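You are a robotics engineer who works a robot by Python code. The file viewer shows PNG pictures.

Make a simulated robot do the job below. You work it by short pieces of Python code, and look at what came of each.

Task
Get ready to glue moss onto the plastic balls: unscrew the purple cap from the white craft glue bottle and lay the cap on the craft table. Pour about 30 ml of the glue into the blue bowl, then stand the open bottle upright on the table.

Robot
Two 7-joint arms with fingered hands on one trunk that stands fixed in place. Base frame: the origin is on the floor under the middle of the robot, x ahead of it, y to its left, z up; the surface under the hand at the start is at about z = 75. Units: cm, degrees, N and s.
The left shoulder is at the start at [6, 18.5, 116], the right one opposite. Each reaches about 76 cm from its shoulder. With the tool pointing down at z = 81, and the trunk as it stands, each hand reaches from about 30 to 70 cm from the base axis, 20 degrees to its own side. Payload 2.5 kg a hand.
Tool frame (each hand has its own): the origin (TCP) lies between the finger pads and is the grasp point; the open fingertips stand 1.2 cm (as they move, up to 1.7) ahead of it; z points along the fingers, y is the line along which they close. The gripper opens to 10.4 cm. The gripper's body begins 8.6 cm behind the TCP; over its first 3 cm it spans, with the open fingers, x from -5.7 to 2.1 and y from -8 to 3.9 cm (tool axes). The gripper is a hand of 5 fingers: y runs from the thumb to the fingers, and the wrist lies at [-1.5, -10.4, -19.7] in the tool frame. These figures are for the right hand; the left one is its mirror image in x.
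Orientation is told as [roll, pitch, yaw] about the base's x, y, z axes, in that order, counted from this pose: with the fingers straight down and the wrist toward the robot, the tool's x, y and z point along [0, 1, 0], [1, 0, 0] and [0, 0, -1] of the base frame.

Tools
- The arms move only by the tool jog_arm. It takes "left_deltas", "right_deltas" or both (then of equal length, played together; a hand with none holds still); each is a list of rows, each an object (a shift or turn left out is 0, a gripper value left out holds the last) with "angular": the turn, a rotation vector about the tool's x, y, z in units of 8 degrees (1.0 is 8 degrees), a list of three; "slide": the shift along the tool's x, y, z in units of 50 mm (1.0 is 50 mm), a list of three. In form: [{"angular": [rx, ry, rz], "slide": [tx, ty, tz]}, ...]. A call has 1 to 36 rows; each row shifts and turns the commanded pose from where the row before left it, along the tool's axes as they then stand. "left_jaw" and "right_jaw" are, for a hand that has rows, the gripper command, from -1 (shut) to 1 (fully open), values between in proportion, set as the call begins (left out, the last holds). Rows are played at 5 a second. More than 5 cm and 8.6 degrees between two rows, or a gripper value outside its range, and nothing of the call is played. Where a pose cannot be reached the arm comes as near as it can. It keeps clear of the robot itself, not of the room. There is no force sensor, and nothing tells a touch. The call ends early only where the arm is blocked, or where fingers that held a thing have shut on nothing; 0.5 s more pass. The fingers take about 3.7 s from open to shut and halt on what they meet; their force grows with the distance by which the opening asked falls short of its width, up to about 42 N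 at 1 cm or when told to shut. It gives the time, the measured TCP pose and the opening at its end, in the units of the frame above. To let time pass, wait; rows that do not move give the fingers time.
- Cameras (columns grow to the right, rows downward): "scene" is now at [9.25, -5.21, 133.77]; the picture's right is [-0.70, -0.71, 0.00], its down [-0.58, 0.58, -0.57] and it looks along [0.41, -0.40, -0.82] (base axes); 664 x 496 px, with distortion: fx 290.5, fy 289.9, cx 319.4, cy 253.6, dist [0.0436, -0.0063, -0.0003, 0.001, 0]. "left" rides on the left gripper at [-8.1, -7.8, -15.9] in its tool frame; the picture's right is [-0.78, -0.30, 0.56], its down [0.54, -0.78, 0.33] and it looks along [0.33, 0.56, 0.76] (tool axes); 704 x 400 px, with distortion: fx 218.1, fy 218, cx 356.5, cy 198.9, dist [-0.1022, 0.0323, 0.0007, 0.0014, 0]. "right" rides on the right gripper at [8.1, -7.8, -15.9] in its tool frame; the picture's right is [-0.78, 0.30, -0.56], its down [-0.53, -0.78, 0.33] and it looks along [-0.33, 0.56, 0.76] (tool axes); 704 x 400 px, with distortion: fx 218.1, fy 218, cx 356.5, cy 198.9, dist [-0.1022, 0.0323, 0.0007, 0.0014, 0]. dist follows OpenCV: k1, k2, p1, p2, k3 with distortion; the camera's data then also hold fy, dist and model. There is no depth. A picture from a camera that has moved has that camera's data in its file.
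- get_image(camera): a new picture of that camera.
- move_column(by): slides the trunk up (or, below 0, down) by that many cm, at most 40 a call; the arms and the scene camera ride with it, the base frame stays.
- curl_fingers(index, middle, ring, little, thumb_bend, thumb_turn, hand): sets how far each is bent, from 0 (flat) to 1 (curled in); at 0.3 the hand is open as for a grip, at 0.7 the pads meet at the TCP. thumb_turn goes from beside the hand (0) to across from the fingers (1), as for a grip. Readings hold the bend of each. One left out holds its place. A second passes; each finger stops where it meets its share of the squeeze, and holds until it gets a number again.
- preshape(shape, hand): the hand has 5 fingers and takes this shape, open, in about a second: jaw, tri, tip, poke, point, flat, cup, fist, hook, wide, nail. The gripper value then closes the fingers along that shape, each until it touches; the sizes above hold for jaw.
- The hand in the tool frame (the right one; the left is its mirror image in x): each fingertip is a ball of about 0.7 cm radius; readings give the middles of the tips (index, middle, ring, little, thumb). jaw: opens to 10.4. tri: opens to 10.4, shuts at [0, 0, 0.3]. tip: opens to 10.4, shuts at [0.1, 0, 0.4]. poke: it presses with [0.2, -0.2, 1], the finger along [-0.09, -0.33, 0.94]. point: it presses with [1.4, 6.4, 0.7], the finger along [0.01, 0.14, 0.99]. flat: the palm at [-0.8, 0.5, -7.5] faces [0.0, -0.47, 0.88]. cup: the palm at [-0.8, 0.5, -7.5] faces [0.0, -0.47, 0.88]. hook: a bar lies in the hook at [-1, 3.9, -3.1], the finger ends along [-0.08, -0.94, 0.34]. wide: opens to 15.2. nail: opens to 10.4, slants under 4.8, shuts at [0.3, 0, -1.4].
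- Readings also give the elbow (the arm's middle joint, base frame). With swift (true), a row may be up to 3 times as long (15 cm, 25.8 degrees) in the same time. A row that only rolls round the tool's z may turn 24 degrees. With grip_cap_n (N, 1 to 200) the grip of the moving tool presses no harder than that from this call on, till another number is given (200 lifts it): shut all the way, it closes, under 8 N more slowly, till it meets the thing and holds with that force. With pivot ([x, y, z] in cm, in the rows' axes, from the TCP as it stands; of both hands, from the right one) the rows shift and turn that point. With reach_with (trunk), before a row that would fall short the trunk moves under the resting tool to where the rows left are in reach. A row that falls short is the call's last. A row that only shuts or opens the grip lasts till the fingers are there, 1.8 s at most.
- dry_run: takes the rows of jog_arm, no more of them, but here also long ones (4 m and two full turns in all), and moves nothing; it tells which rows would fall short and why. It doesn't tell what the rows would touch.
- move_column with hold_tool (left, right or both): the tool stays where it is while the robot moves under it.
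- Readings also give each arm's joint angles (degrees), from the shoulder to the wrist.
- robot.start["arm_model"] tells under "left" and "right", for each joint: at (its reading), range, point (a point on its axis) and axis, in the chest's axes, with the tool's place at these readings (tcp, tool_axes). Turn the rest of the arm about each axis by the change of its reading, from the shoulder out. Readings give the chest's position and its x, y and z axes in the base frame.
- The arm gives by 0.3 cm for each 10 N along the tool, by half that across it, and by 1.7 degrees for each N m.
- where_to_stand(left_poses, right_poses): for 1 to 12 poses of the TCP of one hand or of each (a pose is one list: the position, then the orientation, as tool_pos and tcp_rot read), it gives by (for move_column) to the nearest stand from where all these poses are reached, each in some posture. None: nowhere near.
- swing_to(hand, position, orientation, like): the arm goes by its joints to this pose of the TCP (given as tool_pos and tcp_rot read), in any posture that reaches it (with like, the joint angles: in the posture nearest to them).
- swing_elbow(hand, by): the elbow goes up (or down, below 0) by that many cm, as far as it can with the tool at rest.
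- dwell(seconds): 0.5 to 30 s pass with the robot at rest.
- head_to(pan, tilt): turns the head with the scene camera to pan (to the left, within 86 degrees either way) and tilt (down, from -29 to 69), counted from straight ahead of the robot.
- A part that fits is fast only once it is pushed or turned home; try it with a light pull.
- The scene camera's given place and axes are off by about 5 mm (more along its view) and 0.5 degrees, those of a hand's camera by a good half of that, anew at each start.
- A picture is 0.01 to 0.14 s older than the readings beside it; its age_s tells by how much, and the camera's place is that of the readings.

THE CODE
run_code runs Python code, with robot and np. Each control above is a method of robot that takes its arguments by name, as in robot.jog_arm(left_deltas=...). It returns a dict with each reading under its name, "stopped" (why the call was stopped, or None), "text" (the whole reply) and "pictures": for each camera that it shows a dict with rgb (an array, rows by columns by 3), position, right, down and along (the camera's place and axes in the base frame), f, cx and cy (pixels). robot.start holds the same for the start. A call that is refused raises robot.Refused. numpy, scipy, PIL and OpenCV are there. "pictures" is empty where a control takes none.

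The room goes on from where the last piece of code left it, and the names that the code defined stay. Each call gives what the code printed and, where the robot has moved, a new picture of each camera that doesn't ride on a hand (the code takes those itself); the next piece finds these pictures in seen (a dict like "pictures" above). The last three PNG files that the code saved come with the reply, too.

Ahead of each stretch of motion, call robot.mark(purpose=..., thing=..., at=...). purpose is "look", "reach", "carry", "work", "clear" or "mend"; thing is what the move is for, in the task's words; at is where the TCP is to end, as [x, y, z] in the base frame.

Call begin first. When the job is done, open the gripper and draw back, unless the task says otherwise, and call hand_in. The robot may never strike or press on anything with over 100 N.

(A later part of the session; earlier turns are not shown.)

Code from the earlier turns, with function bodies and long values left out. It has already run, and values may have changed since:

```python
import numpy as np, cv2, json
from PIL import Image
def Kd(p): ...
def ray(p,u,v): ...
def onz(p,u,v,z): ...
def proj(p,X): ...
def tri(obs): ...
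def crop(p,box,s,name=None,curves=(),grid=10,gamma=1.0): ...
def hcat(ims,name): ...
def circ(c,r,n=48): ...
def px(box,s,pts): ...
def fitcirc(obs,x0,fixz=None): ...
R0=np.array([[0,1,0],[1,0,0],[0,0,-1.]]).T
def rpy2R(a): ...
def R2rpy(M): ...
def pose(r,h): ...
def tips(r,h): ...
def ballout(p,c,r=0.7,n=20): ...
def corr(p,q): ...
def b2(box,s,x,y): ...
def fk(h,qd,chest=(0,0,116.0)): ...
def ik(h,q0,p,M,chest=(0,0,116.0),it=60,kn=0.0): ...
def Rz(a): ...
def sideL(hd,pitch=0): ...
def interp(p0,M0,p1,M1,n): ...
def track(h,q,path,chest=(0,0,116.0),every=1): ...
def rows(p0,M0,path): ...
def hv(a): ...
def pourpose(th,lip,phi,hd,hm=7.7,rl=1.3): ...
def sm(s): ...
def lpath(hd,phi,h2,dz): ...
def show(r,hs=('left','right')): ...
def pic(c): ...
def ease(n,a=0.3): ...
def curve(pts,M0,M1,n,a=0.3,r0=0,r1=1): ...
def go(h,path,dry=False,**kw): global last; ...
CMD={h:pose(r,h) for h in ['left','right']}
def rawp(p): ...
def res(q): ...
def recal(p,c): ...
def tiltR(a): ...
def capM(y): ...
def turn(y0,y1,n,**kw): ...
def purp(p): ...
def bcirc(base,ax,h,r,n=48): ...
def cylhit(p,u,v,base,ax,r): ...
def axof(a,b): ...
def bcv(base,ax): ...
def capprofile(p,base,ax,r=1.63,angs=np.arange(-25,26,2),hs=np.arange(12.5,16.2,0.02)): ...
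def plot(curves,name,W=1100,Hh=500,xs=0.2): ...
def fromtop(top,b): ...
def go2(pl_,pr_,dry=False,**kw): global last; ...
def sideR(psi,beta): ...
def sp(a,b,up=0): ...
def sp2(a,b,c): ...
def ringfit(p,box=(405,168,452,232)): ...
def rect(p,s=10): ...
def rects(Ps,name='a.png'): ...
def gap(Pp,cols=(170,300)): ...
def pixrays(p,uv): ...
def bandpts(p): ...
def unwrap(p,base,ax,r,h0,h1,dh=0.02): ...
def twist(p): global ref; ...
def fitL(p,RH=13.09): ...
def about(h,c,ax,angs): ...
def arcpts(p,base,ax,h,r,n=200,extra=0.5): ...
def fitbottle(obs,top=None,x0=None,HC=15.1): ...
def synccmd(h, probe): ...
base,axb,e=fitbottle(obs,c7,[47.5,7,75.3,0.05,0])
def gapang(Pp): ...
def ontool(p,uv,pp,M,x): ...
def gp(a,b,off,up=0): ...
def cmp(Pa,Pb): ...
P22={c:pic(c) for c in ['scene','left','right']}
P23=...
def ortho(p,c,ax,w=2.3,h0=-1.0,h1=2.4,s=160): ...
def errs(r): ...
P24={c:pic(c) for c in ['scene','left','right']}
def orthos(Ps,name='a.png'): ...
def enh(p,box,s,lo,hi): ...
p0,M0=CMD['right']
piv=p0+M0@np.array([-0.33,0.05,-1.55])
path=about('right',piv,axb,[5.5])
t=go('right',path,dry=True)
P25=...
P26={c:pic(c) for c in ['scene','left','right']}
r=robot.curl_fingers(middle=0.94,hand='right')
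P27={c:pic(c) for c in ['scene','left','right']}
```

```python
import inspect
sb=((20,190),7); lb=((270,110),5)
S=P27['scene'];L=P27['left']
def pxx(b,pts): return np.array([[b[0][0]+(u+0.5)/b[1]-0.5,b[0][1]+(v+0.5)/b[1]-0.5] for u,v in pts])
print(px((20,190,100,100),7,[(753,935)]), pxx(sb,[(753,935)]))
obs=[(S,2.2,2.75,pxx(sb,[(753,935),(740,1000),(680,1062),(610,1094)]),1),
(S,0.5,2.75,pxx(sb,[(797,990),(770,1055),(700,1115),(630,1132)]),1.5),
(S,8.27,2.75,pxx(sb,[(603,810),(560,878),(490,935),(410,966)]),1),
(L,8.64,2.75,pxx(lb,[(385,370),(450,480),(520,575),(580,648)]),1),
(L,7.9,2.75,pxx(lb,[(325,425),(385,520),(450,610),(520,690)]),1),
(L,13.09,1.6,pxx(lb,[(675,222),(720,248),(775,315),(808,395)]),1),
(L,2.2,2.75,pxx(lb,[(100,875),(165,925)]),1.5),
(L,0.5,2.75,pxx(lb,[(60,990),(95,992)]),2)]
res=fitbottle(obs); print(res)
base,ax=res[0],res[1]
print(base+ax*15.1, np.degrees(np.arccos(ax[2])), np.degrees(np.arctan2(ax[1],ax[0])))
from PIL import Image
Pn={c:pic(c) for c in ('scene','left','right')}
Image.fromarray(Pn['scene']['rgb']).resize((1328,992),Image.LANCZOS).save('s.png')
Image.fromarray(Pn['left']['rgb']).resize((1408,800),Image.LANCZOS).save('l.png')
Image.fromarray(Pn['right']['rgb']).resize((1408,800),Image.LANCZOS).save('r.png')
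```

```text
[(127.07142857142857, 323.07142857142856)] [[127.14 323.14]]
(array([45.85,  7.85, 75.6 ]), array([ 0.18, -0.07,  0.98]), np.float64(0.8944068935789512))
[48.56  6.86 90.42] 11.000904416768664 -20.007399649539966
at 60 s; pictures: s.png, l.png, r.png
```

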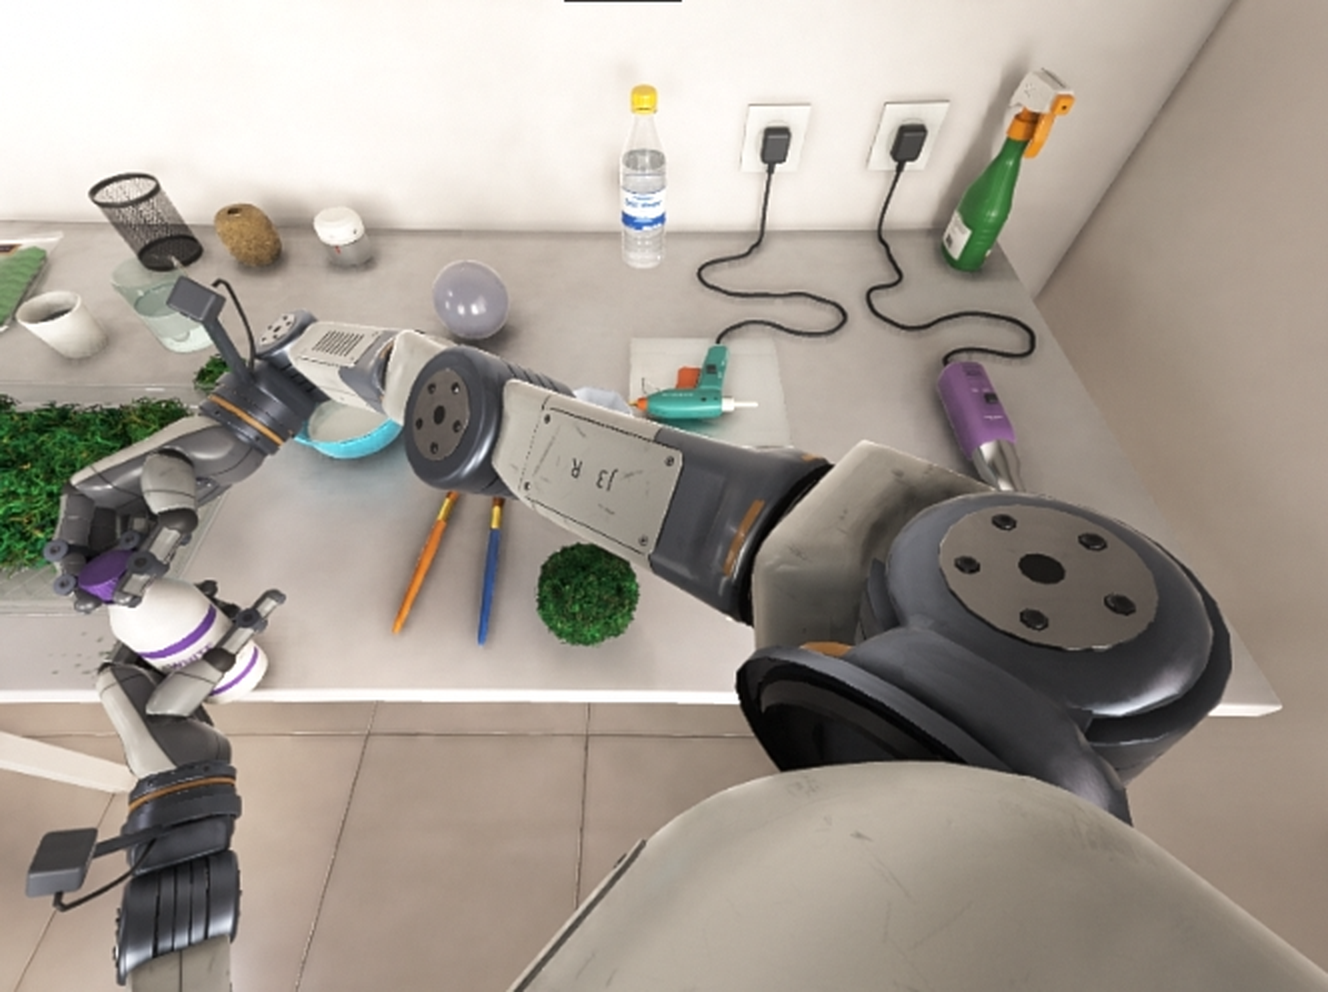

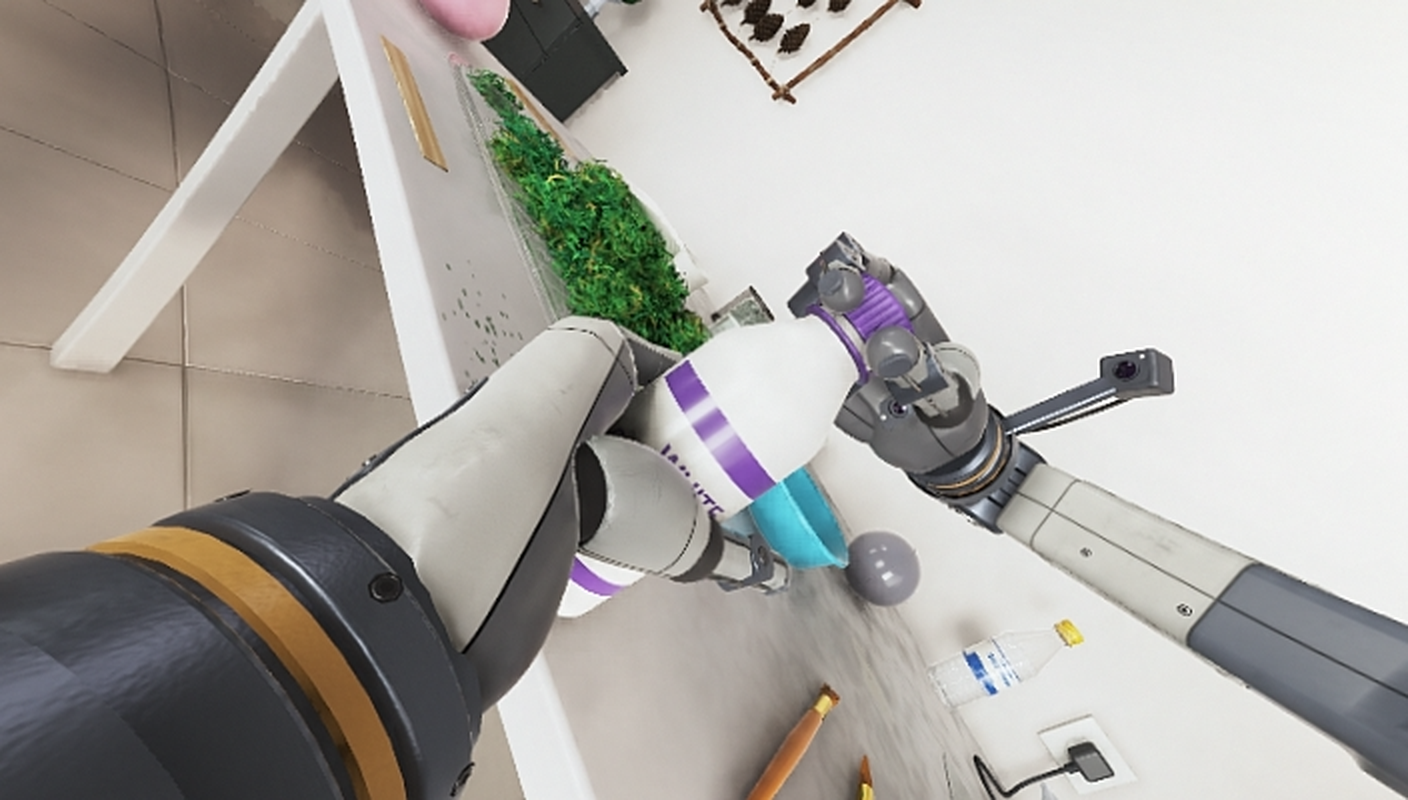

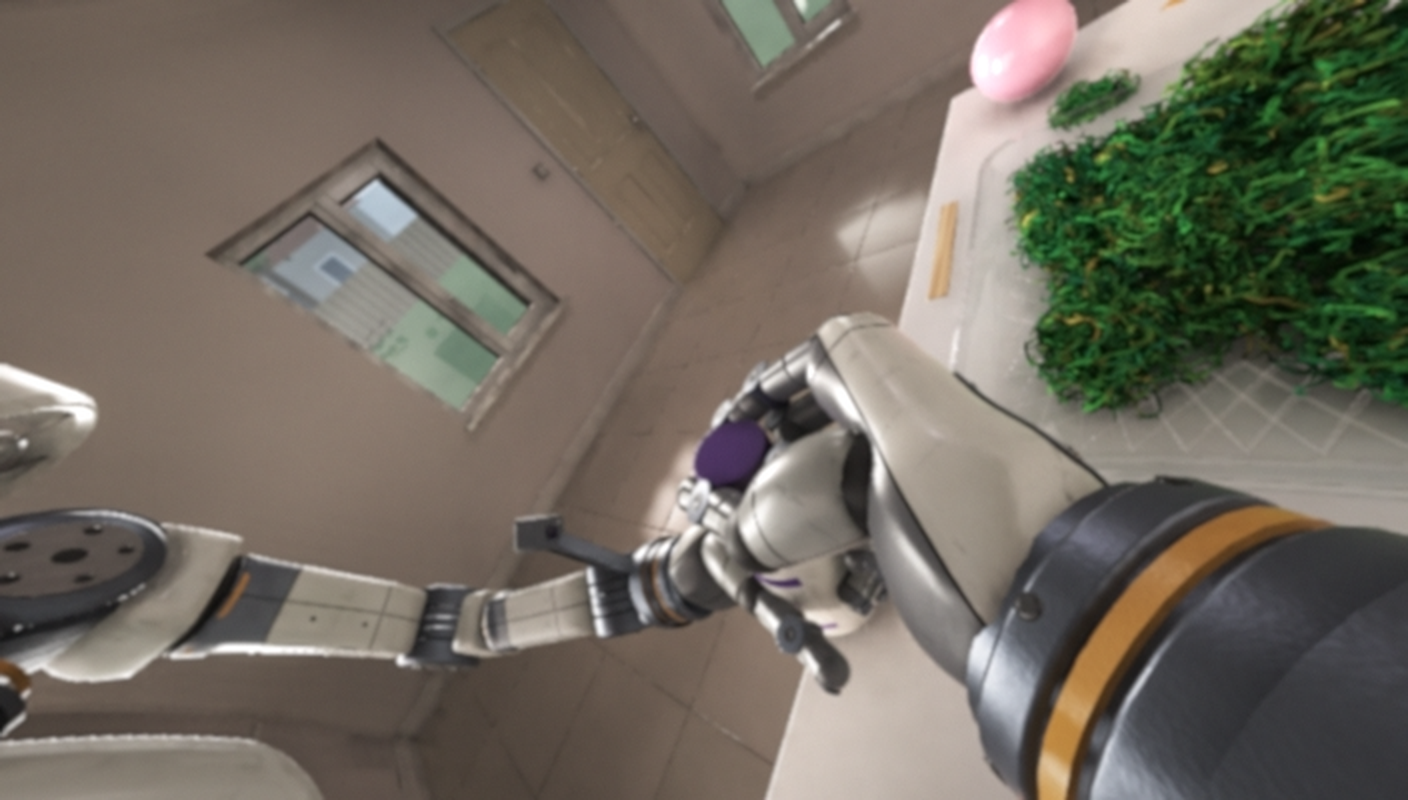

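```python
from scipy.spatial.transform import Rotation as Ro
errs(r)
BB,AX=base.copy(),ax.copy()
pl,Ml=pose(r,'left'); pr,Mr=pose(r,'right')
print('bottle in left tool',Ml.T@(BB-pl),Ml.T@AX,' cap mid in right tool',Mr.T@(BB+AX*14.3-pr),Mr.T@AX)
def RV(v): return Ro.from_rotvec(np.radians(v)).as_matrix()
def xf(PM,c,Rm,d=(0,0,0)):
    p,M=PM; return (c+Rm@(p-c)+np.array(d,float),Rm@M)
d=np.array([-0.5,-3,0.6])
n=4
lp=[xf(CMD['left'],BB,np.eye(3),d*ease((i+1)/n)) for i in range(n)]
rp=[xf(CMD['right'],BB,np.eye(3),d*ease((i+1)/n)) for i in range(n)]
lp2=[xf(lp[-1],BB+d,RV(-AX*a)) for a in np.arange(4,41,4)]
print(inspect.getdoc(track))
print(track('left',r['left_joint angles'],lp+lp2,chest=(0,0,108.0)))
print(track('right',r['right_joint angles'],rp+[xf(rp[-1],BB+d,RV(AX*a)) for a in np.arange(2,13,2)],chest=(0,0,108.0)))
print(go2(lp+lp2,rp+[rp[-1]]*len(lp2),dry=True))
```

```text
err left [ 0.16 -0.06 -0.02] [0.25 0.24 0.75]
err right [ 0.15 -0.01  0.02] [ 0.05  0.65 -1.31]
bottle in left tool [ 5.72 -1.33 -5.79] [-0.96  0.17  0.21]  cap mid in right tool [-0.08  0.33 -1.22] [ 0.91  0.05 -0.41]
code10:11: RuntimeWarning: invalid value encountered in divide
  t=(np.arange(n)+.5)/n;v=np.minimum(1,np.minimum(t,1-t)/a);return np.cumsum(v)/v.sum()
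None
0 [ -4.   9. -21.  96. -23.   7. 120.] err 0.000 elbow [ 6. 22. 81.] wrist [30. 13. 79.]
numpy/linalg/_linalg.py:2431: RuntimeWarning: invalid value encountered in det
  r = _umath_linalg.det(a, signature=signature)
Traceback (most recent call last):
  File "code57", line 15, in <module>
    print(track('left',r['left_joint angles'],lp+lp2,chest=(0,0,108.0)))
          ~~~~~^^^^^^^^^^^^^^^^^^^^^^^^^^^^^^^^^^^^^^^^^^^^^^^^^^^^^^^^
  File "code7", line 39, in track
    q,e,pts=ik(h,q,p,M,chest)
            ~~^^^^^^^^^^^^^^^
  File "code7", line 16, in ik
    e=np.concatenate([(p-x)/30,Rot.from_matrix(M@Rm.T).as_rotvec()])
                               ~~~~~~~~~~~~~~~^^^^^^^^
numpy.linalg.LinAlgError: SVD did not converge
at 60 s; pictures: none, as the robot has not moved
```

```python
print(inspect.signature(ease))
e=ease(4)
lp=[xf(CMD['left'],BB,np.eye(3),d*s) for s in e]
rp=[xf(CMD['right'],BB,np.eye(3),d*s) for s in e]
lp2=[xf(lp[-1],BB+d,RV(-AX*a)) for a in np.arange(4,41,4)]
print(track('left',r['left_joint angles'],lp+lp2,chest=(0,0,108.0)))
print(track('right',r['right_joint angles'],rp+[xf(rp[-1],BB+d,RV(AX*a)) for a in np.arange(2,13,2)],chest=(0,0,108.0)))
print(go2(lp+lp2,rp+[rp[-1]]*len(lp2),dry=True))
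for h in ('left','right'): print([j['range'] for j in robot.start['arm_model'][h]['joints']] if 'joints' in robot.start['arm_model'][h] else robot.start['arm_model'][h].keys())
```

```text
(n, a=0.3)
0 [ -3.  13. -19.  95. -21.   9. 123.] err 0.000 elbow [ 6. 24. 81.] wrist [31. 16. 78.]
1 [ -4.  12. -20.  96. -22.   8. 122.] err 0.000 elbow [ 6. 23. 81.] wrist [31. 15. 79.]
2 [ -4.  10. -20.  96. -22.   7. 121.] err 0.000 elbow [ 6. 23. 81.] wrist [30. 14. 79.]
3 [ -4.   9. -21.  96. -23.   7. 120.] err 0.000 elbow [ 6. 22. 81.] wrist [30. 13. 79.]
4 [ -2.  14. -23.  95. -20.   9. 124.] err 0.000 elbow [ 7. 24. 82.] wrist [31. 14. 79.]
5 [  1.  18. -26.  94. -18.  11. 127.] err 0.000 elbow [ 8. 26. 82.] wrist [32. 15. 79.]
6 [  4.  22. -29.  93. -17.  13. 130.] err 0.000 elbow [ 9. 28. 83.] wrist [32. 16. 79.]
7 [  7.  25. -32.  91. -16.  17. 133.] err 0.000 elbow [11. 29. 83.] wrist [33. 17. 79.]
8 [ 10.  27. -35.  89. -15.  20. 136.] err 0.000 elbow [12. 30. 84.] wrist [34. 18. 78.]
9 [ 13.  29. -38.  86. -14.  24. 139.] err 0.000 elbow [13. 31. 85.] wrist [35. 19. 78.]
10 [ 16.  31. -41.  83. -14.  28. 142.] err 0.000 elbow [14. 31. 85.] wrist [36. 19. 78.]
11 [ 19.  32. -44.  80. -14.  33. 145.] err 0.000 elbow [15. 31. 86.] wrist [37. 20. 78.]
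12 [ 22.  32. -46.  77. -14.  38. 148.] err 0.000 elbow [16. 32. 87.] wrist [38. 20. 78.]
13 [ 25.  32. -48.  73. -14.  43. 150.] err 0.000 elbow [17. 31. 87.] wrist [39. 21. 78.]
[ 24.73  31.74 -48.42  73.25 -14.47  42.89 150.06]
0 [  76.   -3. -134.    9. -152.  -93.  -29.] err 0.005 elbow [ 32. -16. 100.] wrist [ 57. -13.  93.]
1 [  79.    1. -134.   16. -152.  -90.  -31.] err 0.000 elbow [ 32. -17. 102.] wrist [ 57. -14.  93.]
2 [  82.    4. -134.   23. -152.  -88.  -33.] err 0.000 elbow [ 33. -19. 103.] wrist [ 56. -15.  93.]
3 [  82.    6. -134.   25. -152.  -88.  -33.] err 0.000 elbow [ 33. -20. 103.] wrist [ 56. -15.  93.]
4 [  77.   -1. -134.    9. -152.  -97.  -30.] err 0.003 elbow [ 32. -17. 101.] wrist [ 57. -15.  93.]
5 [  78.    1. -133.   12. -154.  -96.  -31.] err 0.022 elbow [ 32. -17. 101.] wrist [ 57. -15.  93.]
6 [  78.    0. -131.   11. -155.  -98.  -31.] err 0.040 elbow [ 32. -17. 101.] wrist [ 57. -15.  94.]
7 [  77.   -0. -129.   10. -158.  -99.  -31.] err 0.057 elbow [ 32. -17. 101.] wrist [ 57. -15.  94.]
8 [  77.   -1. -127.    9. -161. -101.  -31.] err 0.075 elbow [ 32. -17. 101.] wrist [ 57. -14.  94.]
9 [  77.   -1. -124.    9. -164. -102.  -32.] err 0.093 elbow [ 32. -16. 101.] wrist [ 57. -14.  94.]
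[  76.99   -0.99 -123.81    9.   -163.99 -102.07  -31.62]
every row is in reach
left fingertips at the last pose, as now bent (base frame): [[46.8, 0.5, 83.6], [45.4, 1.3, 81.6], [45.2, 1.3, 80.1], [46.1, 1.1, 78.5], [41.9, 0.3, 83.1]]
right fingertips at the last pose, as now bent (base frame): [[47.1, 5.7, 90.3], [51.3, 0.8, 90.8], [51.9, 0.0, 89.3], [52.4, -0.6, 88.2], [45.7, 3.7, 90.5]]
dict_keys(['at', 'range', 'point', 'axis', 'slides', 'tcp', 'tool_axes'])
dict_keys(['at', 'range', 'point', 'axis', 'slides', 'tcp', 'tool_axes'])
at 60 s; pictures: scene
```

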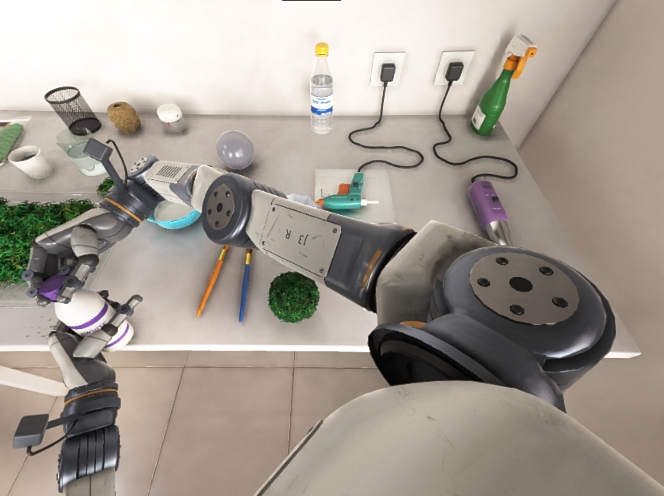

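```python
robot.mark(purpose='work',thing='purple cap of the white craft glue bottle',at=[float(v) for v in rp[-1][0]])
r=go2(lp,rp,grip_cap_n=200); show(r); errs(r)
P28={c:pic(c) for c in ('scene','left','right')}
BB=BB+d
L0=CMD['left']
r=go('left',[xf(L0,BB,RV(-AX*a)) for a in 13.5*ease(5)]); show(r); errs(r)
P29={c:pic(c) for c in ('scene','left','right')}
def strip(Ps,cam,box,s,name,gamma=1.0):
    ims=[]
    for P in Ps:
        a=P[cam]['rgb'][box[1]:box[3],box[0]:box[2]]
        a=(255*(a/255.)**gamma).astype(np.uint8)
        ims.append(np.array(Image.fromarray(a).resize((a.shape[1]*s,a.shape[0]*s),Image.LANCZOS)))
    Image.fromarray(np.concatenate(ims,1)).save(name)
strip([P28,P29],'left',(300,110,480,290),5,'a.png')
strip([P28,P29],'scene',(10,240,170,380),5,'b.png')
```

```text
err left [-0.09 -0.2   0.06] [ 0.36 -0.38  0.64]
err right [-0.12  0.29  0.14] [ 0.13  0.59 -1.21]
t 61.6 stopped None chest [0.07, 0.02, 107.98]
left [48.59, 0.51, 82.46] [-94.3, -3.5, 28.9] w 3.33 
  q [-4.1, 8.6, -20.3, 96.3, -22.6, 6.9, 119.2] elbow [5.76, 21.9, 81.18] 
  tips [[-0.84, 0.72, -0.57], [1.02, -0.71, -1.29], [2.42, -0.88, -1.6], [4.08, 0.05, -1.93], [-0.07, -3.9, 0.62]] [0.73, 0.78, 0.78, 0.74, 0.32, 0.98]
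right [46.48, 4.67, 90.15] [76.5, 0.4, 53.3] w 0.82 
  q [83.9, 7.8, -133.0, 30.8, -152.7, -84.4, -33.5] elbow [32.68, -20.7, 103.69] 
  tips [[0.27, 1.15, 0.21], [-0.93, -0.3, -5.98], [-2.48, -0.45, -6.61], [-3.71, -0.68, -7.12], [0.31, -1.16, 0.13]] [0.69, 1.0, 1.0, 1.0, 0.63, 1.0]
["left joints allow a turn about the tool's z of: [360.0, -210.0]", "right joints allow a turn about the tool's z of: [40.0, -10.0]"]
err left [-0.09 -0.2   0.06] [ 0.36 -0.38  0.64]
err right [-0.12  0.29  0.14] [ 0.13  0.59 -1.21]
err [ 0.18 -0.05  0.08] [0.44 0.11 1.42]
t 63.0 stopped None chest [0.07, 0.02, 108.06]
left [47.95, 0.26, 82.62] [-95.9, -1.3, 16.5] w 3.32 
  q [3.6, 21.4, -29.0, 92.6, -19.7, 13.2, 132.8] elbow [9.2, 27.4, 82.67] 
  tips [[-0.84, 0.72, -0.57], [1.02, -0.71, -1.29], [2.53, -0.88, -1.74], [4.11, 0.03, -1.94], [-0.07, -3.9, 0.62]] [0.73, 0.78, 0.78, 0.75, 0.32, 0.98]
right [46.69, 4.56, 90.25] [76.5, 0.3, 52.5] w 0.88 
  q [84.4, 8.6, -132.9, 32.6, -152.4, -82.9, -34.0] elbow [32.78, -21.14, 104.39] 
  tips [[0.19, 1.09, 0.22], [-1.02, -0.4, -6.09], [-2.48, -0.45, -6.61], [-3.71, -0.68, -7.12], [0.39, -1.22, 0.12]] [0.68, 1.0, 1.0, 1.0, 0.63, 0.99]
["left joints allow a turn about the tool's z of: [80.0, -70.0]"]
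err left [ 0.18 -0.05  0.08] [0.44 0.11 1.42]
err right [0.09 0.18 0.24] [ 0.21  0.53 -2.01]
at 63 s; pictures: scene, a.png, b.png
```

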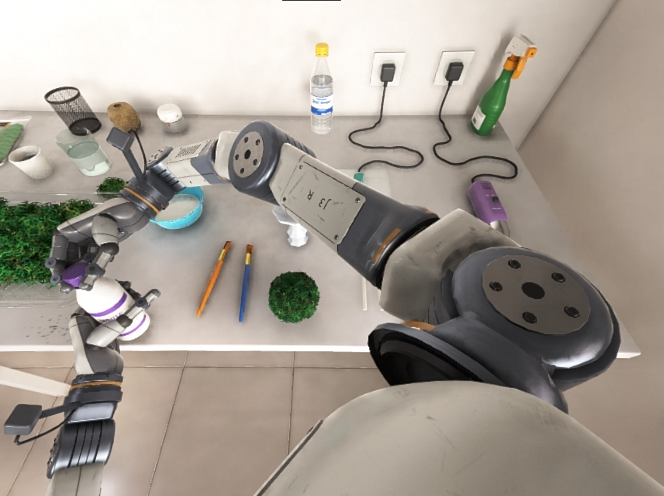

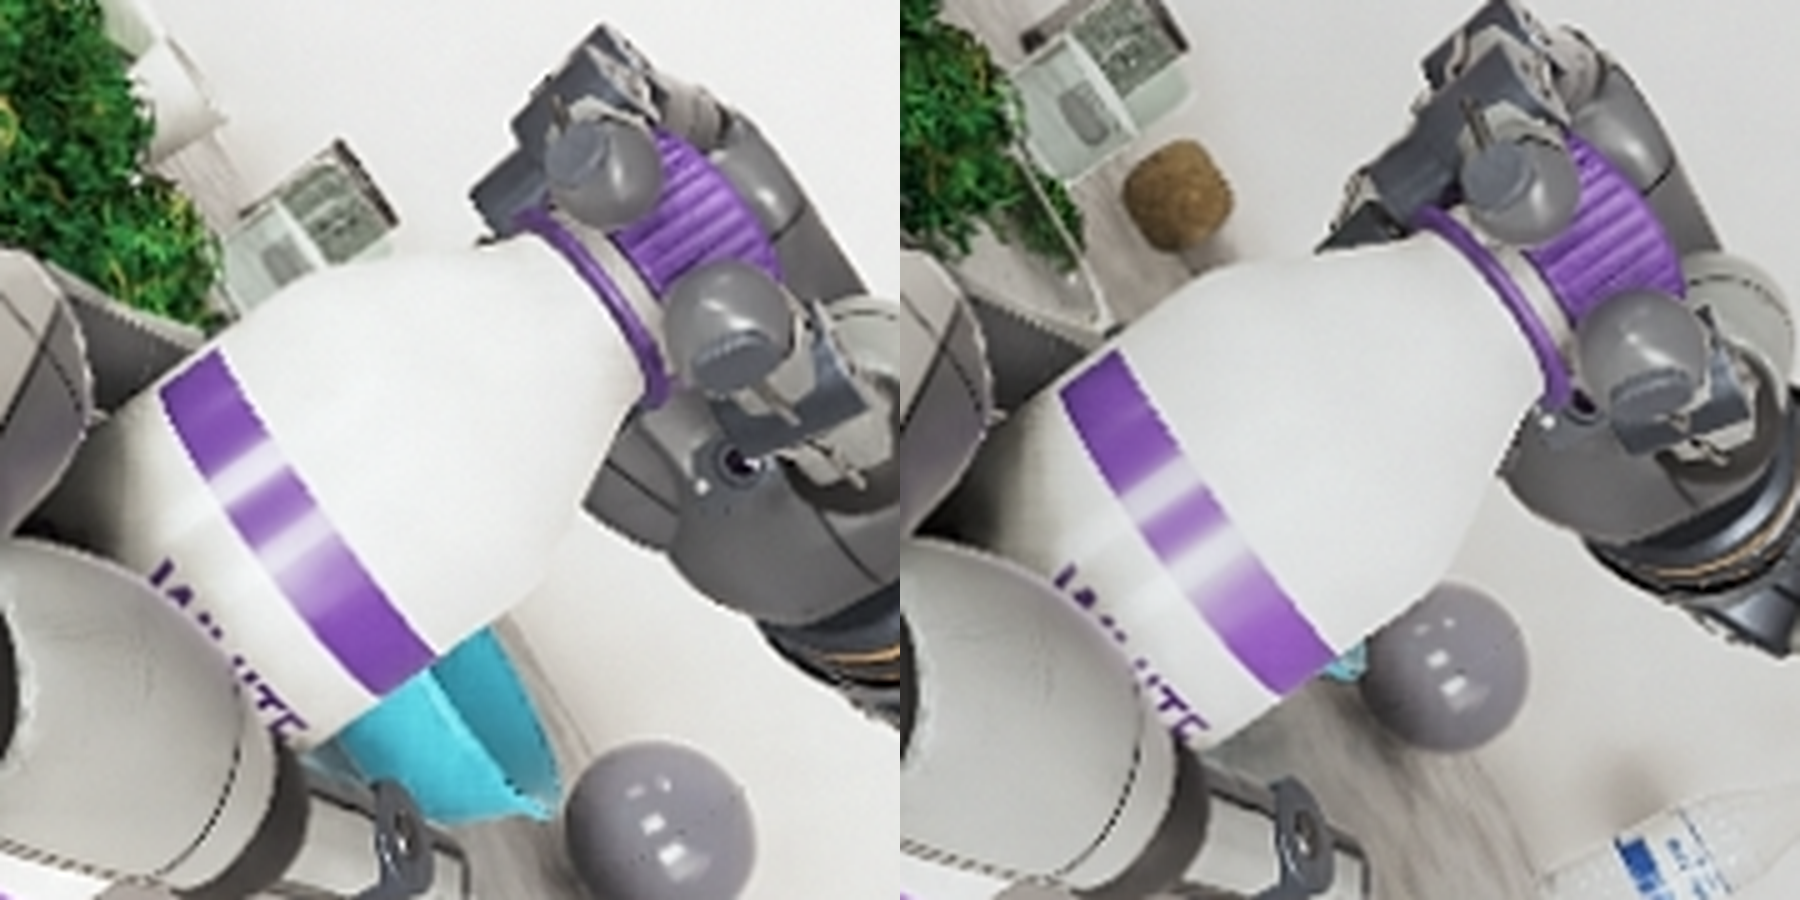

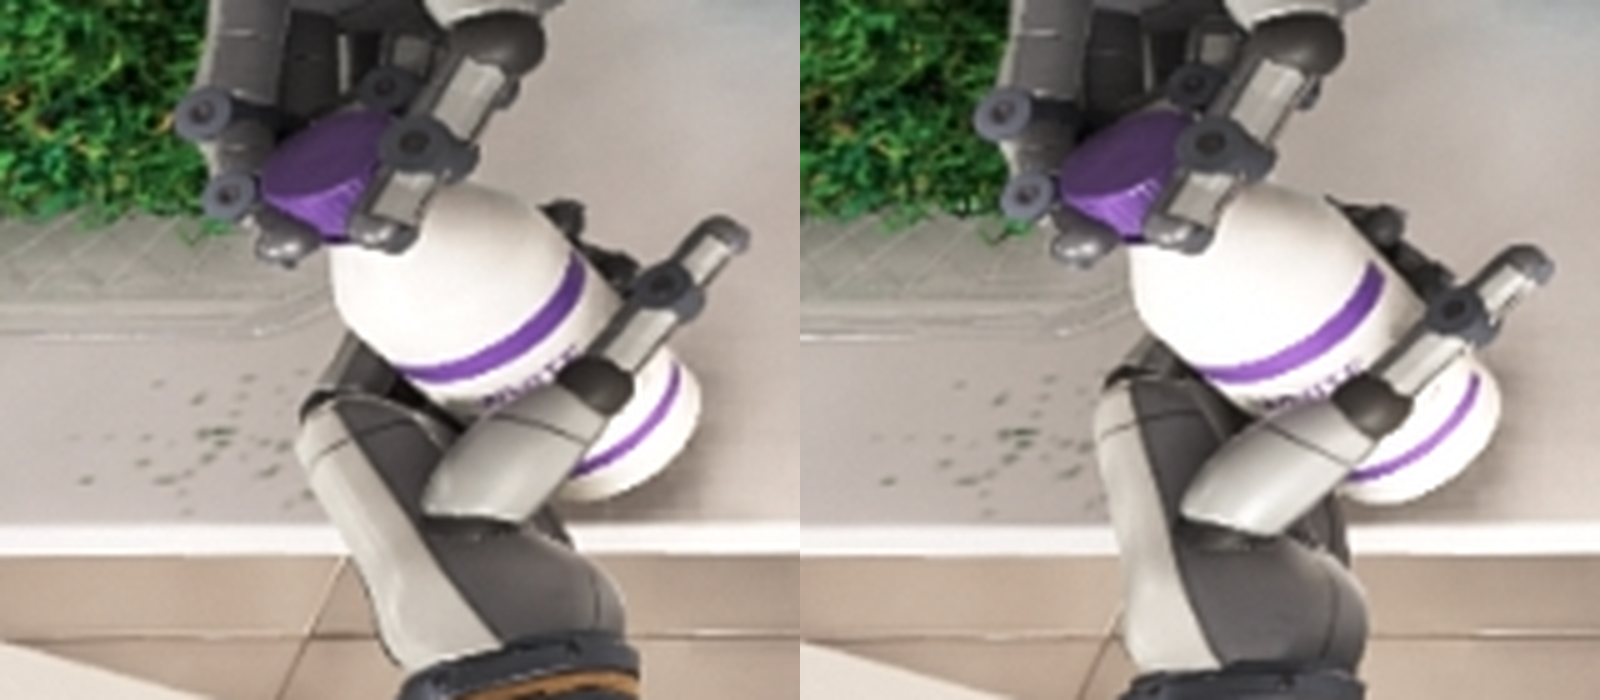

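```python
import cv2
pl,Ml=pose(r,'left')
# bottle in left tool frame (from P27)
bT=np.array([5.72,-1.33,-5.79]); aT=np.array([-0.96,0.17,0.21]); 
pl27=np.array([49.34,3.65,81.78]); Ml27=rpy2R([-94.1,-2.9,29.0])
print(Ml27.round(2))
bT=Ml27.T@(base-pl27); aT=Ml27.T@ax; print(bT,aT)
L27=P27['left']
def unwrap(P,h0,h1,rad,a0=-60,a1=60,da=0.125,dh=0.01):
    # in frame of P27 (camera fixed to hand)
    u=np.array(L27['position'])-base; u-=ax*(u@ax); u/=np.linalg.norm(u); v=np.cross(ax,u)
    A=np.radians(np.arange(a0,a1,da)); H=np.arange(h1,h0,-dh)
    X=base+H[:,None,None]*ax+rad*(np.cos(A)[None,:,None]*u+np.sin(A)[None,:,None]*v)
    uv=np.array(proj(L27,X.reshape(-1,3))).reshape(len(H),len(A),2).astype(np.float32)
    return cv2.remap(P['left']['rgb'],uv[...,0],uv[...,1],cv2.INTER_CUBIC)
ims=[unwrap(P,12.7,15.4,1.68) for P in (P27,P28,P29)]
im=np.concatenate(ims,0).copy()
for k in range(0,im.shape[1],72): im[::6,k]=(0,255,0)
Image.fromarray(im).save('a.png')
```

```text
[[ 0.08  0.87  0.48]
 [-0.04  0.48 -0.87]
 [-1.    0.05  0.07]]
[ 5.72 -1.33 -5.79] [-0.96  0.17  0.21]
at 63 s; pictures: a.png
```

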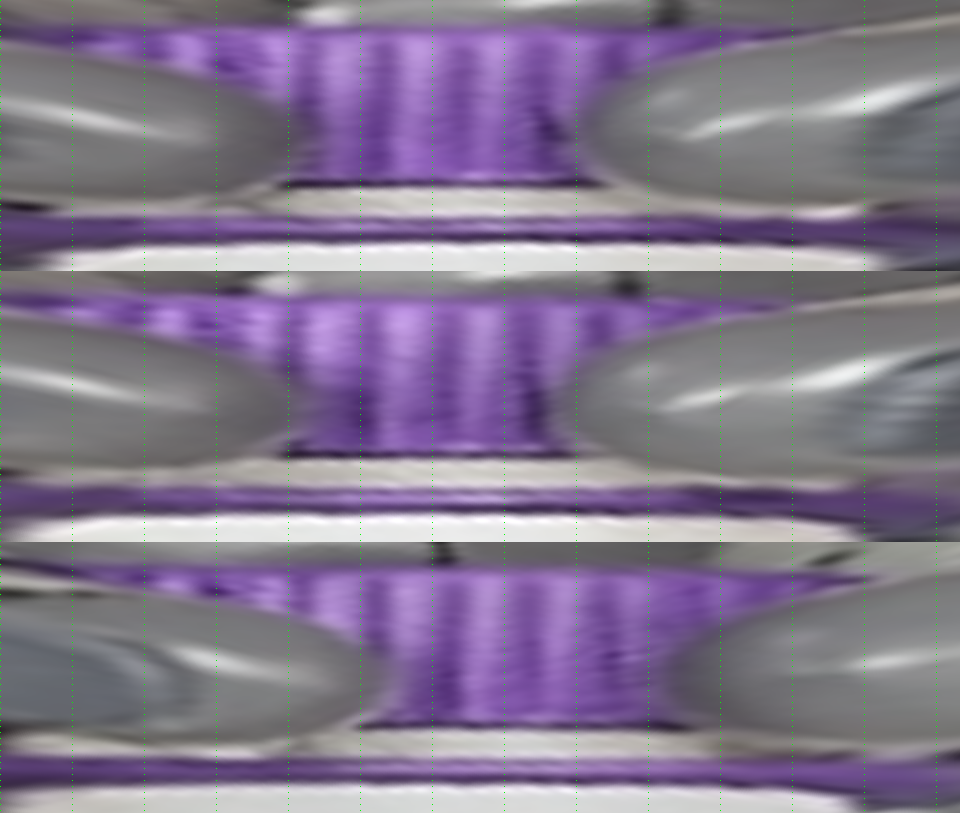

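```python
r=go('left',[xf(L0,BB,RV(-AX*(13.5+a))) for a in 13.5*ease(4)]); show(r); errs(r)
P30={c:pic(c) for c in ('scene','left','right')}
def uw(Ps,name='a.png'):
    ims=[np.concatenate([unwrap(P,12.7,15.4,1.68),unwrap(P,5.9,8.6,2.75,-45,45)],1) for P in Ps]
    im=np.concatenate(ims,0).copy()
    for k in range(0,im.shape[1],72): im[::6,k]=(0,255,0)
    Image.fromarray(im).save(name)
uw([P28,P29,P30])
strip([P29,P30],'left',(300,110,480,290),5,'b.png')
```

```text
err [-0.06 -0.12  0.01] [ 0.32 -0.33 -0.06]
t 64.4 stopped None chest [0.07, 0.02, 108.04]
left [46.74, 0.01, 82.72] [-98.3, -0.4, 1.8] w 3.29 
  q [13.4, 28.9, -37.4, 84.4, -20.2, 27.6, 145.8] elbow [13.21, 30.44, 85.02] 
  tips [[-0.84, 0.72, -0.57], [1.02, -0.71, -1.29], [2.53, -0.88, -1.74], [4.11, 0.03, -1.94], [-0.07, -3.9, 0.62]] [0.73, 0.79, 0.79, 0.75, 0.32, 0.98]
right [46.36, 4.39, 90.39] [76.5, 0.4, 53.7] w 0.87 
  q [83.9, 7.7, -133.0, 30.5, -152.8, -84.9, -33.6] elbow [32.53, -20.71, 103.55] 
  tips [[0.32, 1.25, 0.23], [-0.88, -0.32, -5.86], [-2.48, -0.45, -6.61], [-3.71, -0.68, -7.12], [0.38, -1.23, 0.07]] [0.69, 1.0, 1.0, 1.0, 0.63, 1.0]
["left joints allow a turn about the tool's z of: [60.0, -50.0]"]
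err left [-0.06 -0.12  0.01] [ 0.32 -0.33 -0.06]
err right [-0.24  0.01  0.38] [ 0.12  0.59 -0.81]
Traceback (most recent call last):
  File "code61", line 8, in <module>
    uw([P28,P29,P30])
    ~~^^^^^^^^^^^^^^^
  File "code61", line 4, in uw
    ims=[np.concatenate([unwrap(P,12.7,15.4,1.68),unwrap(P,5.9,8.6,2.75,-45,45)],1) for P in Ps]
         ~~~~~~~~~~~~~~^^^^^^^^^^^^^^^^^^^^^^^^^^^^^^^^^^^^^^^^^^^^^^^^^^^^^^^^^^^^
ValueError: all the input array dimensions except for the concatenation axis must match exactly, but along dimension 0, the array at index 0 has size 271 and the array at index 1 has size 270
at 64 s; pictures: scene
```

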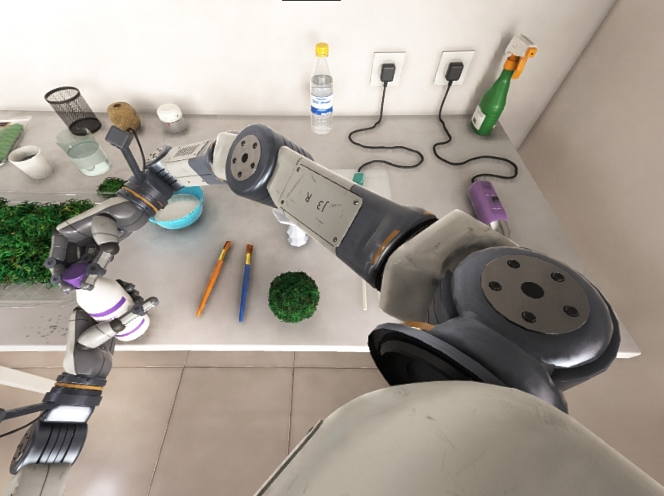

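```python
def uw(Ps,name='a.png'):
    ims=[np.concatenate([unwrap(P,12.7,15.9,1.68)[:318],unwrap(P,5.6,8.8,2.75,-45,45)[:318]],1) for P in Ps]
    im=np.concatenate(ims,0).copy()
    for k in range(0,im.shape[1],72): im[::6,k]=(0,255,0)
    Image.fromarray(im).save(name)
uw([P28,P29,P30])
strip([P29,P30],'left',(300,110,480,290),5,'b.png')
for h in ('left','right'): print(robot.start['arm_model'][h]['range'])
```

```text
[[-66.0, 170.0], [-23.0, 147.0], [-147.0, 147.0], [2.0, 144.0], [-164.0, 164.0], [-115.0, 115.0], [-172.0, 172.0]]
[[-66.0, 170.0], [-23.0, 147.0], [-147.0, 147.0], [2.0, 144.0], [-164.0, 164.0], [-115.0, 115.0], [-172.0, 172.0]]
at 64 s; pictures: a.png, b.png
```

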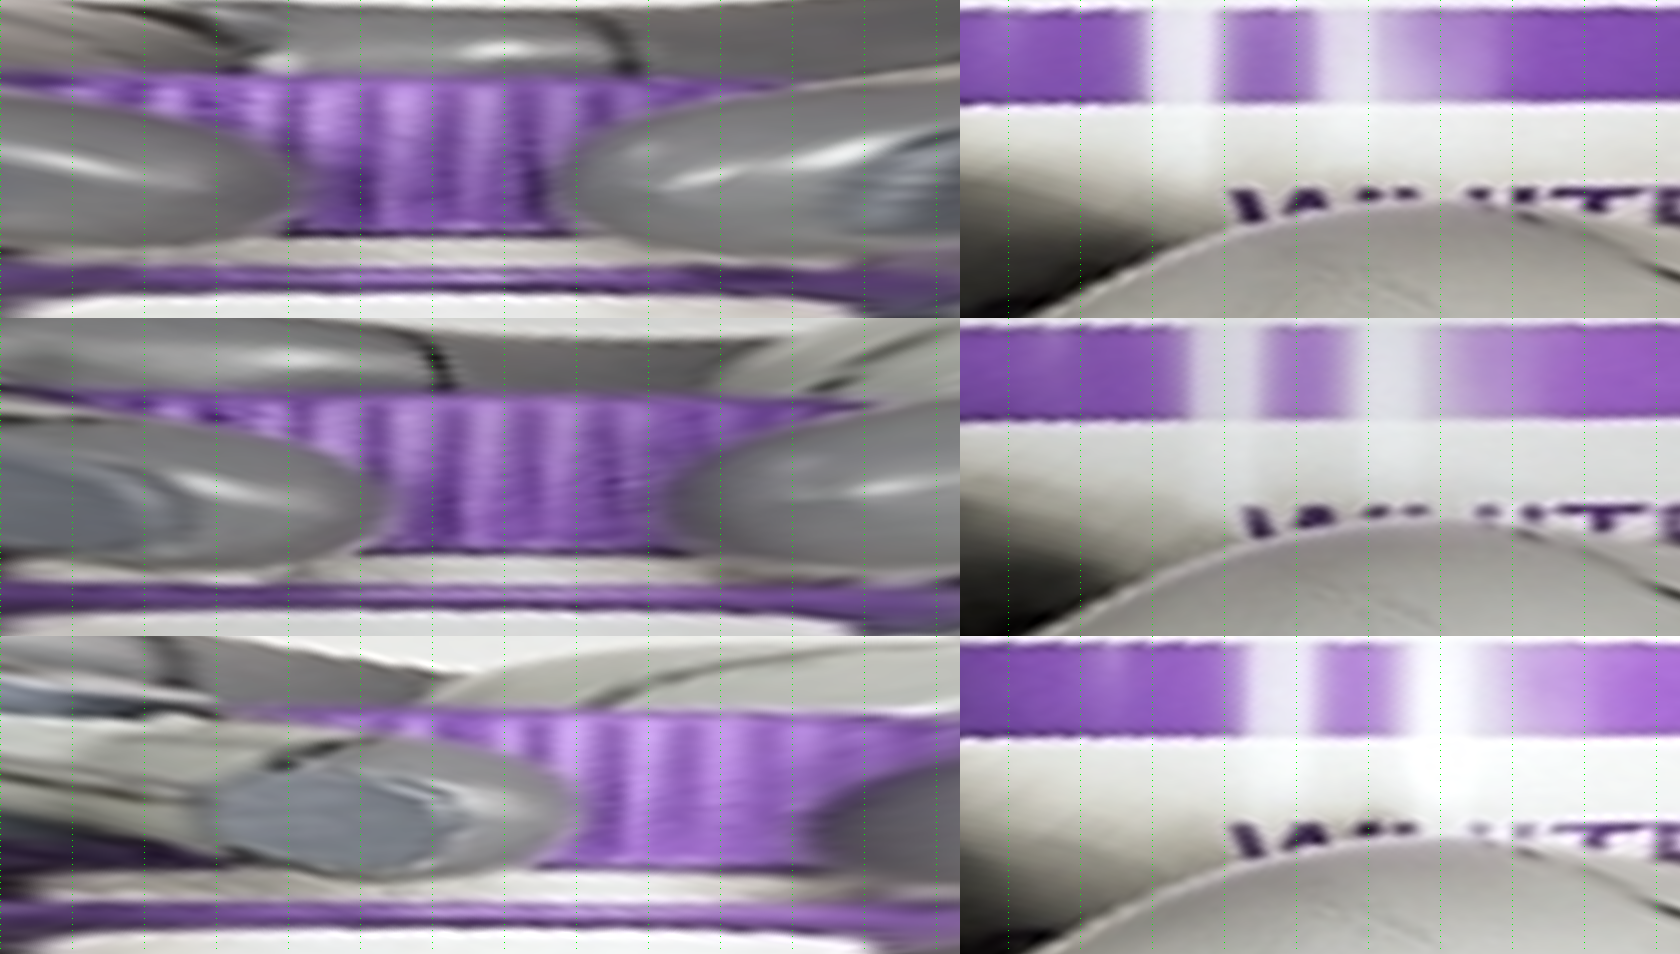

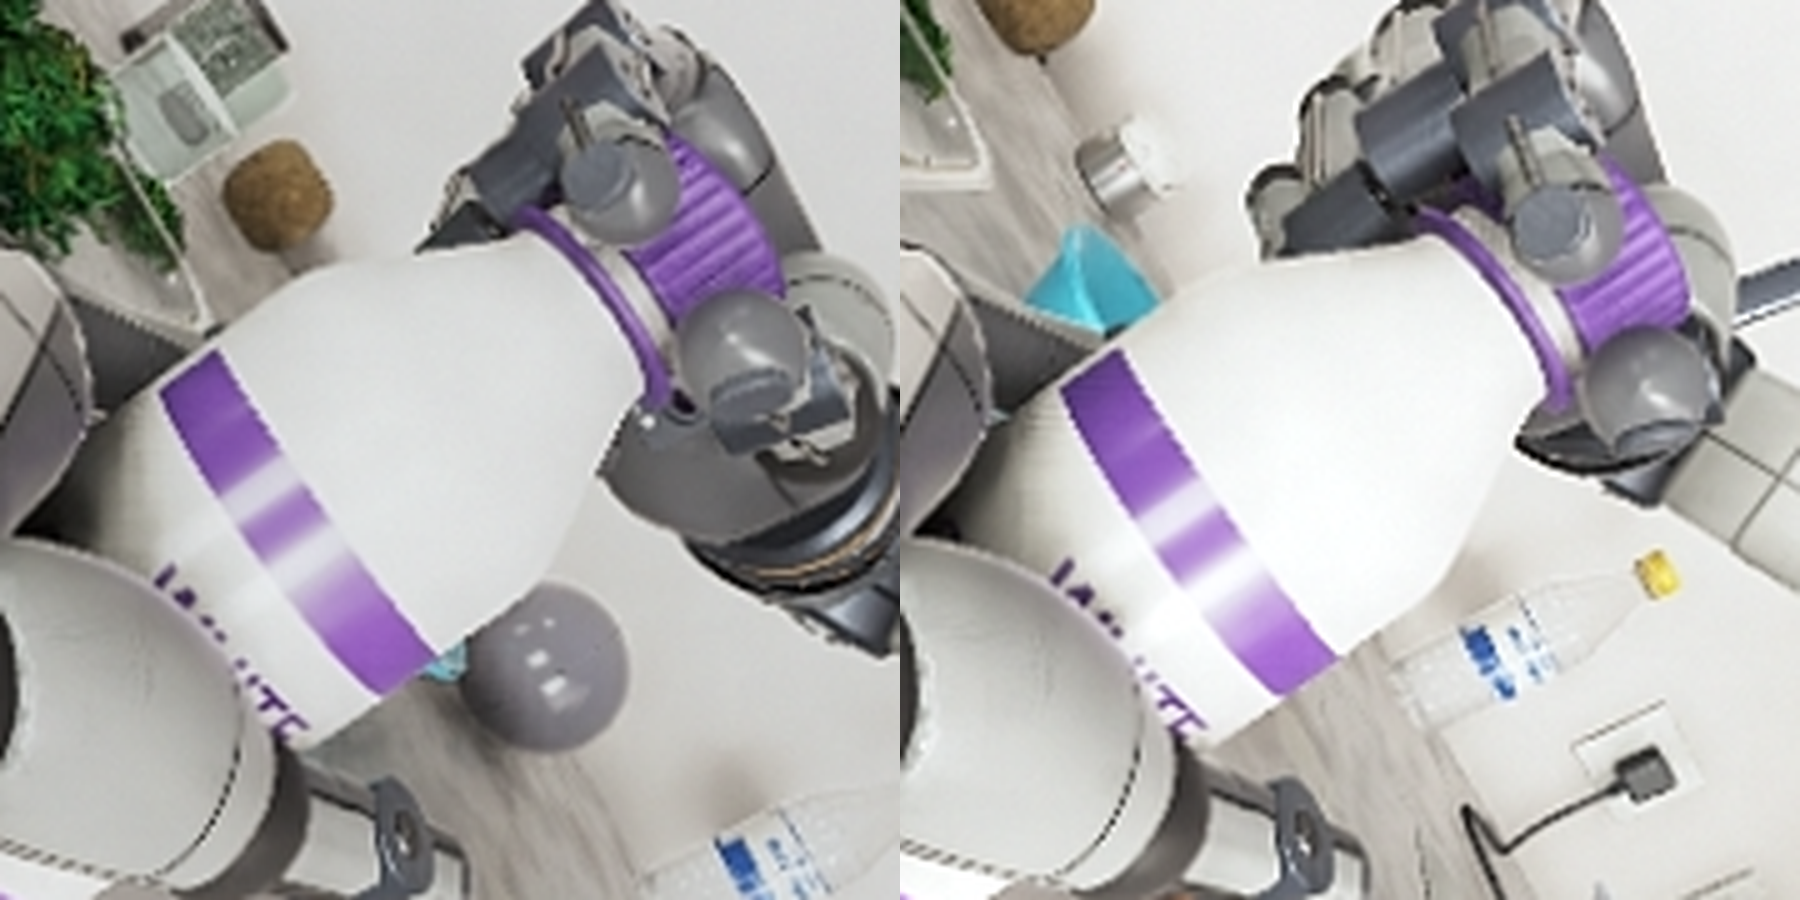

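```python
pl,Ml=pose(r,'left'); pr,Mr=pose(r,'right')
def bot(PM): return PM[0]+PM[1]@bT, PM[1]@aT
b_,a_=bot((pl,Ml)); print(b_,a_,b_+14.3*a_)
def axis(t,hd): 
    t,hd=np.radians([t,hd]); return np.array([np.sin(t)*np.cos(hd),np.sin(t)*np.sin(hd),np.cos(t)])
def minrot(a,b):
    v=np.cross(a,b); s=np.linalg.norm(v)
    return np.eye(3) if s<1e-9 else Ro.from_rotvec(v/s*np.arctan2(s,a@b)).as_matrix()
Zv=np.array([0,0,1.])
def topP(C,a,yaw,up=0.0,off=(-0.2,0,0.5)):
    M=minrot(Zv,a)@RV(Zv*yaw)@R0
    return (C+a*up-M@np.array(off),M)
C=np.array([48,2,91.5]); a=axis(0,0)
p0,M0=CMD['right']
p1=p0-M0[:,2]*2+Zv*3
T=topP(C,a,-45,3)
path=[(p1,M0)]+list(interp(p1,M0,T[0],T[1],12))+[topP(C,a,-45+15*k) for k in range(0,14)]
import time; t0=time.time()
print(go('right',path,dry=True)); print(time.time()-t0)
track('right',r['right_joint angles'],path,chest=(0,0,108.0))
```

```text
[45.3   4.87 76.21] [ 0.17 -0.07  0.98] [47.73  3.91 90.27]
max step 3.9891596071398157 15.000000000000014
right hand would fall short: row 6, 7, 8, 9, 10, 11, 12, 13, 14, 15, 16, 17, 18, 19, 20, 21, 22, 23, 24, 25, 26, 27 (row 6: joint 3, 5 at its end (1 is at the shoulder); short by 0.3 cm and 6.0 degrees; no clear posture reaches the last pose from here; it does with the tool turned by [4.0, -15.0, 0.0] degrees about the base axes; with reach_with the robot looks for a place from which the rows are in reach)
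right fingertips at the last pose, as now bent (base frame): [[46.6, 2.3, 91.9], [48.6, 2.5, 98.0], [49.5, 3.9, 98.7], [50.2, 4.8, 99.2], [48.7, 1.0, 92.0]]
1.3835241794586182
0 [  81.    1. -132.    9. -153.  -98.  -26.] err 0.002 elbow [ 32. -18. 102.] wrist [ 58. -17.  97.]
1 [  82.    0. -137.    6. -153.  -94.  -21.] err 0.078 elbow [ 33. -17. 103.] wrist [ 58. -17.  99.]
2 [  83.   -1. -132.    2. -164.  -92.  -14.] err 0.153 elbow [ 33. -16. 104.] wrist [ 59. -16. 101.]
3 [  86.   -2. -138.    2. -164.  -88.   -8.] err 0.225 elbow [ 33. -16. 105.] wrist [ 59. -16. 104.]
4 [  90.   -4. -146.    2. -164.  -85.   -1.] err 0.289 elbow [ 33. -15. 106.] wrist [ 59. -14. 107.]
5 [  91.   -5. -147.    2. -164.  -83.    5.] err 0.371 elbow [ 33. -15. 107.] wrist [ 59. -13. 109.]
6 [  93.   -6. -147.    2. -164.  -81.   10.] err 0.493 elbow [ 33. -15. 108.] wrist [ 59. -13. 110.]
7 [  95.   -6. -147.    2. -164.  -80.   15.] err 0.636 elbow [ 33. -14. 109.] wrist [ 59. -12. 112.]
8 [ 139.    5. -147.   94. -164.  -19.   22.] err 0.572 elbow [ 26. -19. 126.] wrist [ 45.  -6. 115.]
9 [ 139.    4. -139.   96.  -63.   41.  -80.] err 0.000 elbow [ 25. -19. 128.] wrist [ 40.  -2. 115.]
10 [ 141.   -4. -140.   92.  -61.   49.  -74.] err 0.000 elbow [ 24. -15. 128.] wrist [ 39.   2. 115.]
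11 [ 141.  -12. -140.   86.  -58.   58.  -71.] err 0.000 elbow [ 24. -12. 127.] wrist [ 39.   5. 115.]
12 [ 139.  -19. -142.   78.  -55.   68.  -69.] err 0.000 elbow [ 24.  -9. 126.] wrist [ 40.   8. 115.]
13 [ 136.  -21. -144.   79.  -56.   65.  -65.] err 0.000 elbow [ 24.  -8. 125.] wrist [ 40.   8. 112.]
14 [ 140.  -16. -143.   88.  -63.   54.  -72.] err 0.000 elbow [ 24. -10. 126.] wrist [ 38.   6. 112.]
15 [ 141.  -12. -143.   95.  -71.   44.  -78.] err 0.000 elbow [ 24. -12. 127.] wrist [ 38.   3. 112.]
16 [ 142.   -6. -143.  100.  -79.   34.  -87.] err 0.000 elbow [ 24. -14. 128.] wrist [ 38.   1. 112.]
17 [ 140.    0. -143.  102.  -83.   27. -101.] err 0.000 elbow [ 25. -17. 128.] wrist [ 38.  -2. 112.]
18 [ 135.    9. -140.  101.  -81.   24. -124.] err 0.000 elbow [ 26. -21. 126.] wrist [ 40.  -4. 112.]
19 [ 127.   18. -131.   98.  -72.   28. -154.] err 0.000 elbow [ 28. -26. 123.] wrist [ 42.  -6. 112.]
20 [  93.   30.  -86.   94.  -92.   58. -172.] err 0.041 elbow [ 30. -30. 112.] wrist [ 43.  -8. 112.]
21 [  96.   30.  -91.  102.  -92.   54. -172.] err 0.220 elbow [ 30. -30. 111.] wrist [ 40.  -6. 111.]
22 [ 103.   29. -100.  108.  -93.   45. -172.] err 0.400 elbow [ 30. -30. 113.] wrist [ 38.  -5. 110.]
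23 [ 114.   26. -117.  115.  -98.   29. -172.] err 0.555 elbow [ 29. -29. 117.] wrist [ 35.  -5. 108.]
24 [ 117.   -1. -147.   53. -164.  -76. -106.] err 0.186 elbow [ 31. -17. 119.] wrist [ 53.  -6. 112.]
25 [ 112.   -6. -147.   39. -164.  -91. -115.] err 0.246 elbow [ 31. -15. 116.] wrist [ 55.  -5. 112.]
26 [ 107.  -11. -147.   26. -164. -104. -124.] err 0.326 elbow [ 32. -13. 114.] wrist [ 56.  -3. 113.]
at 64 s; pictures: scene
```

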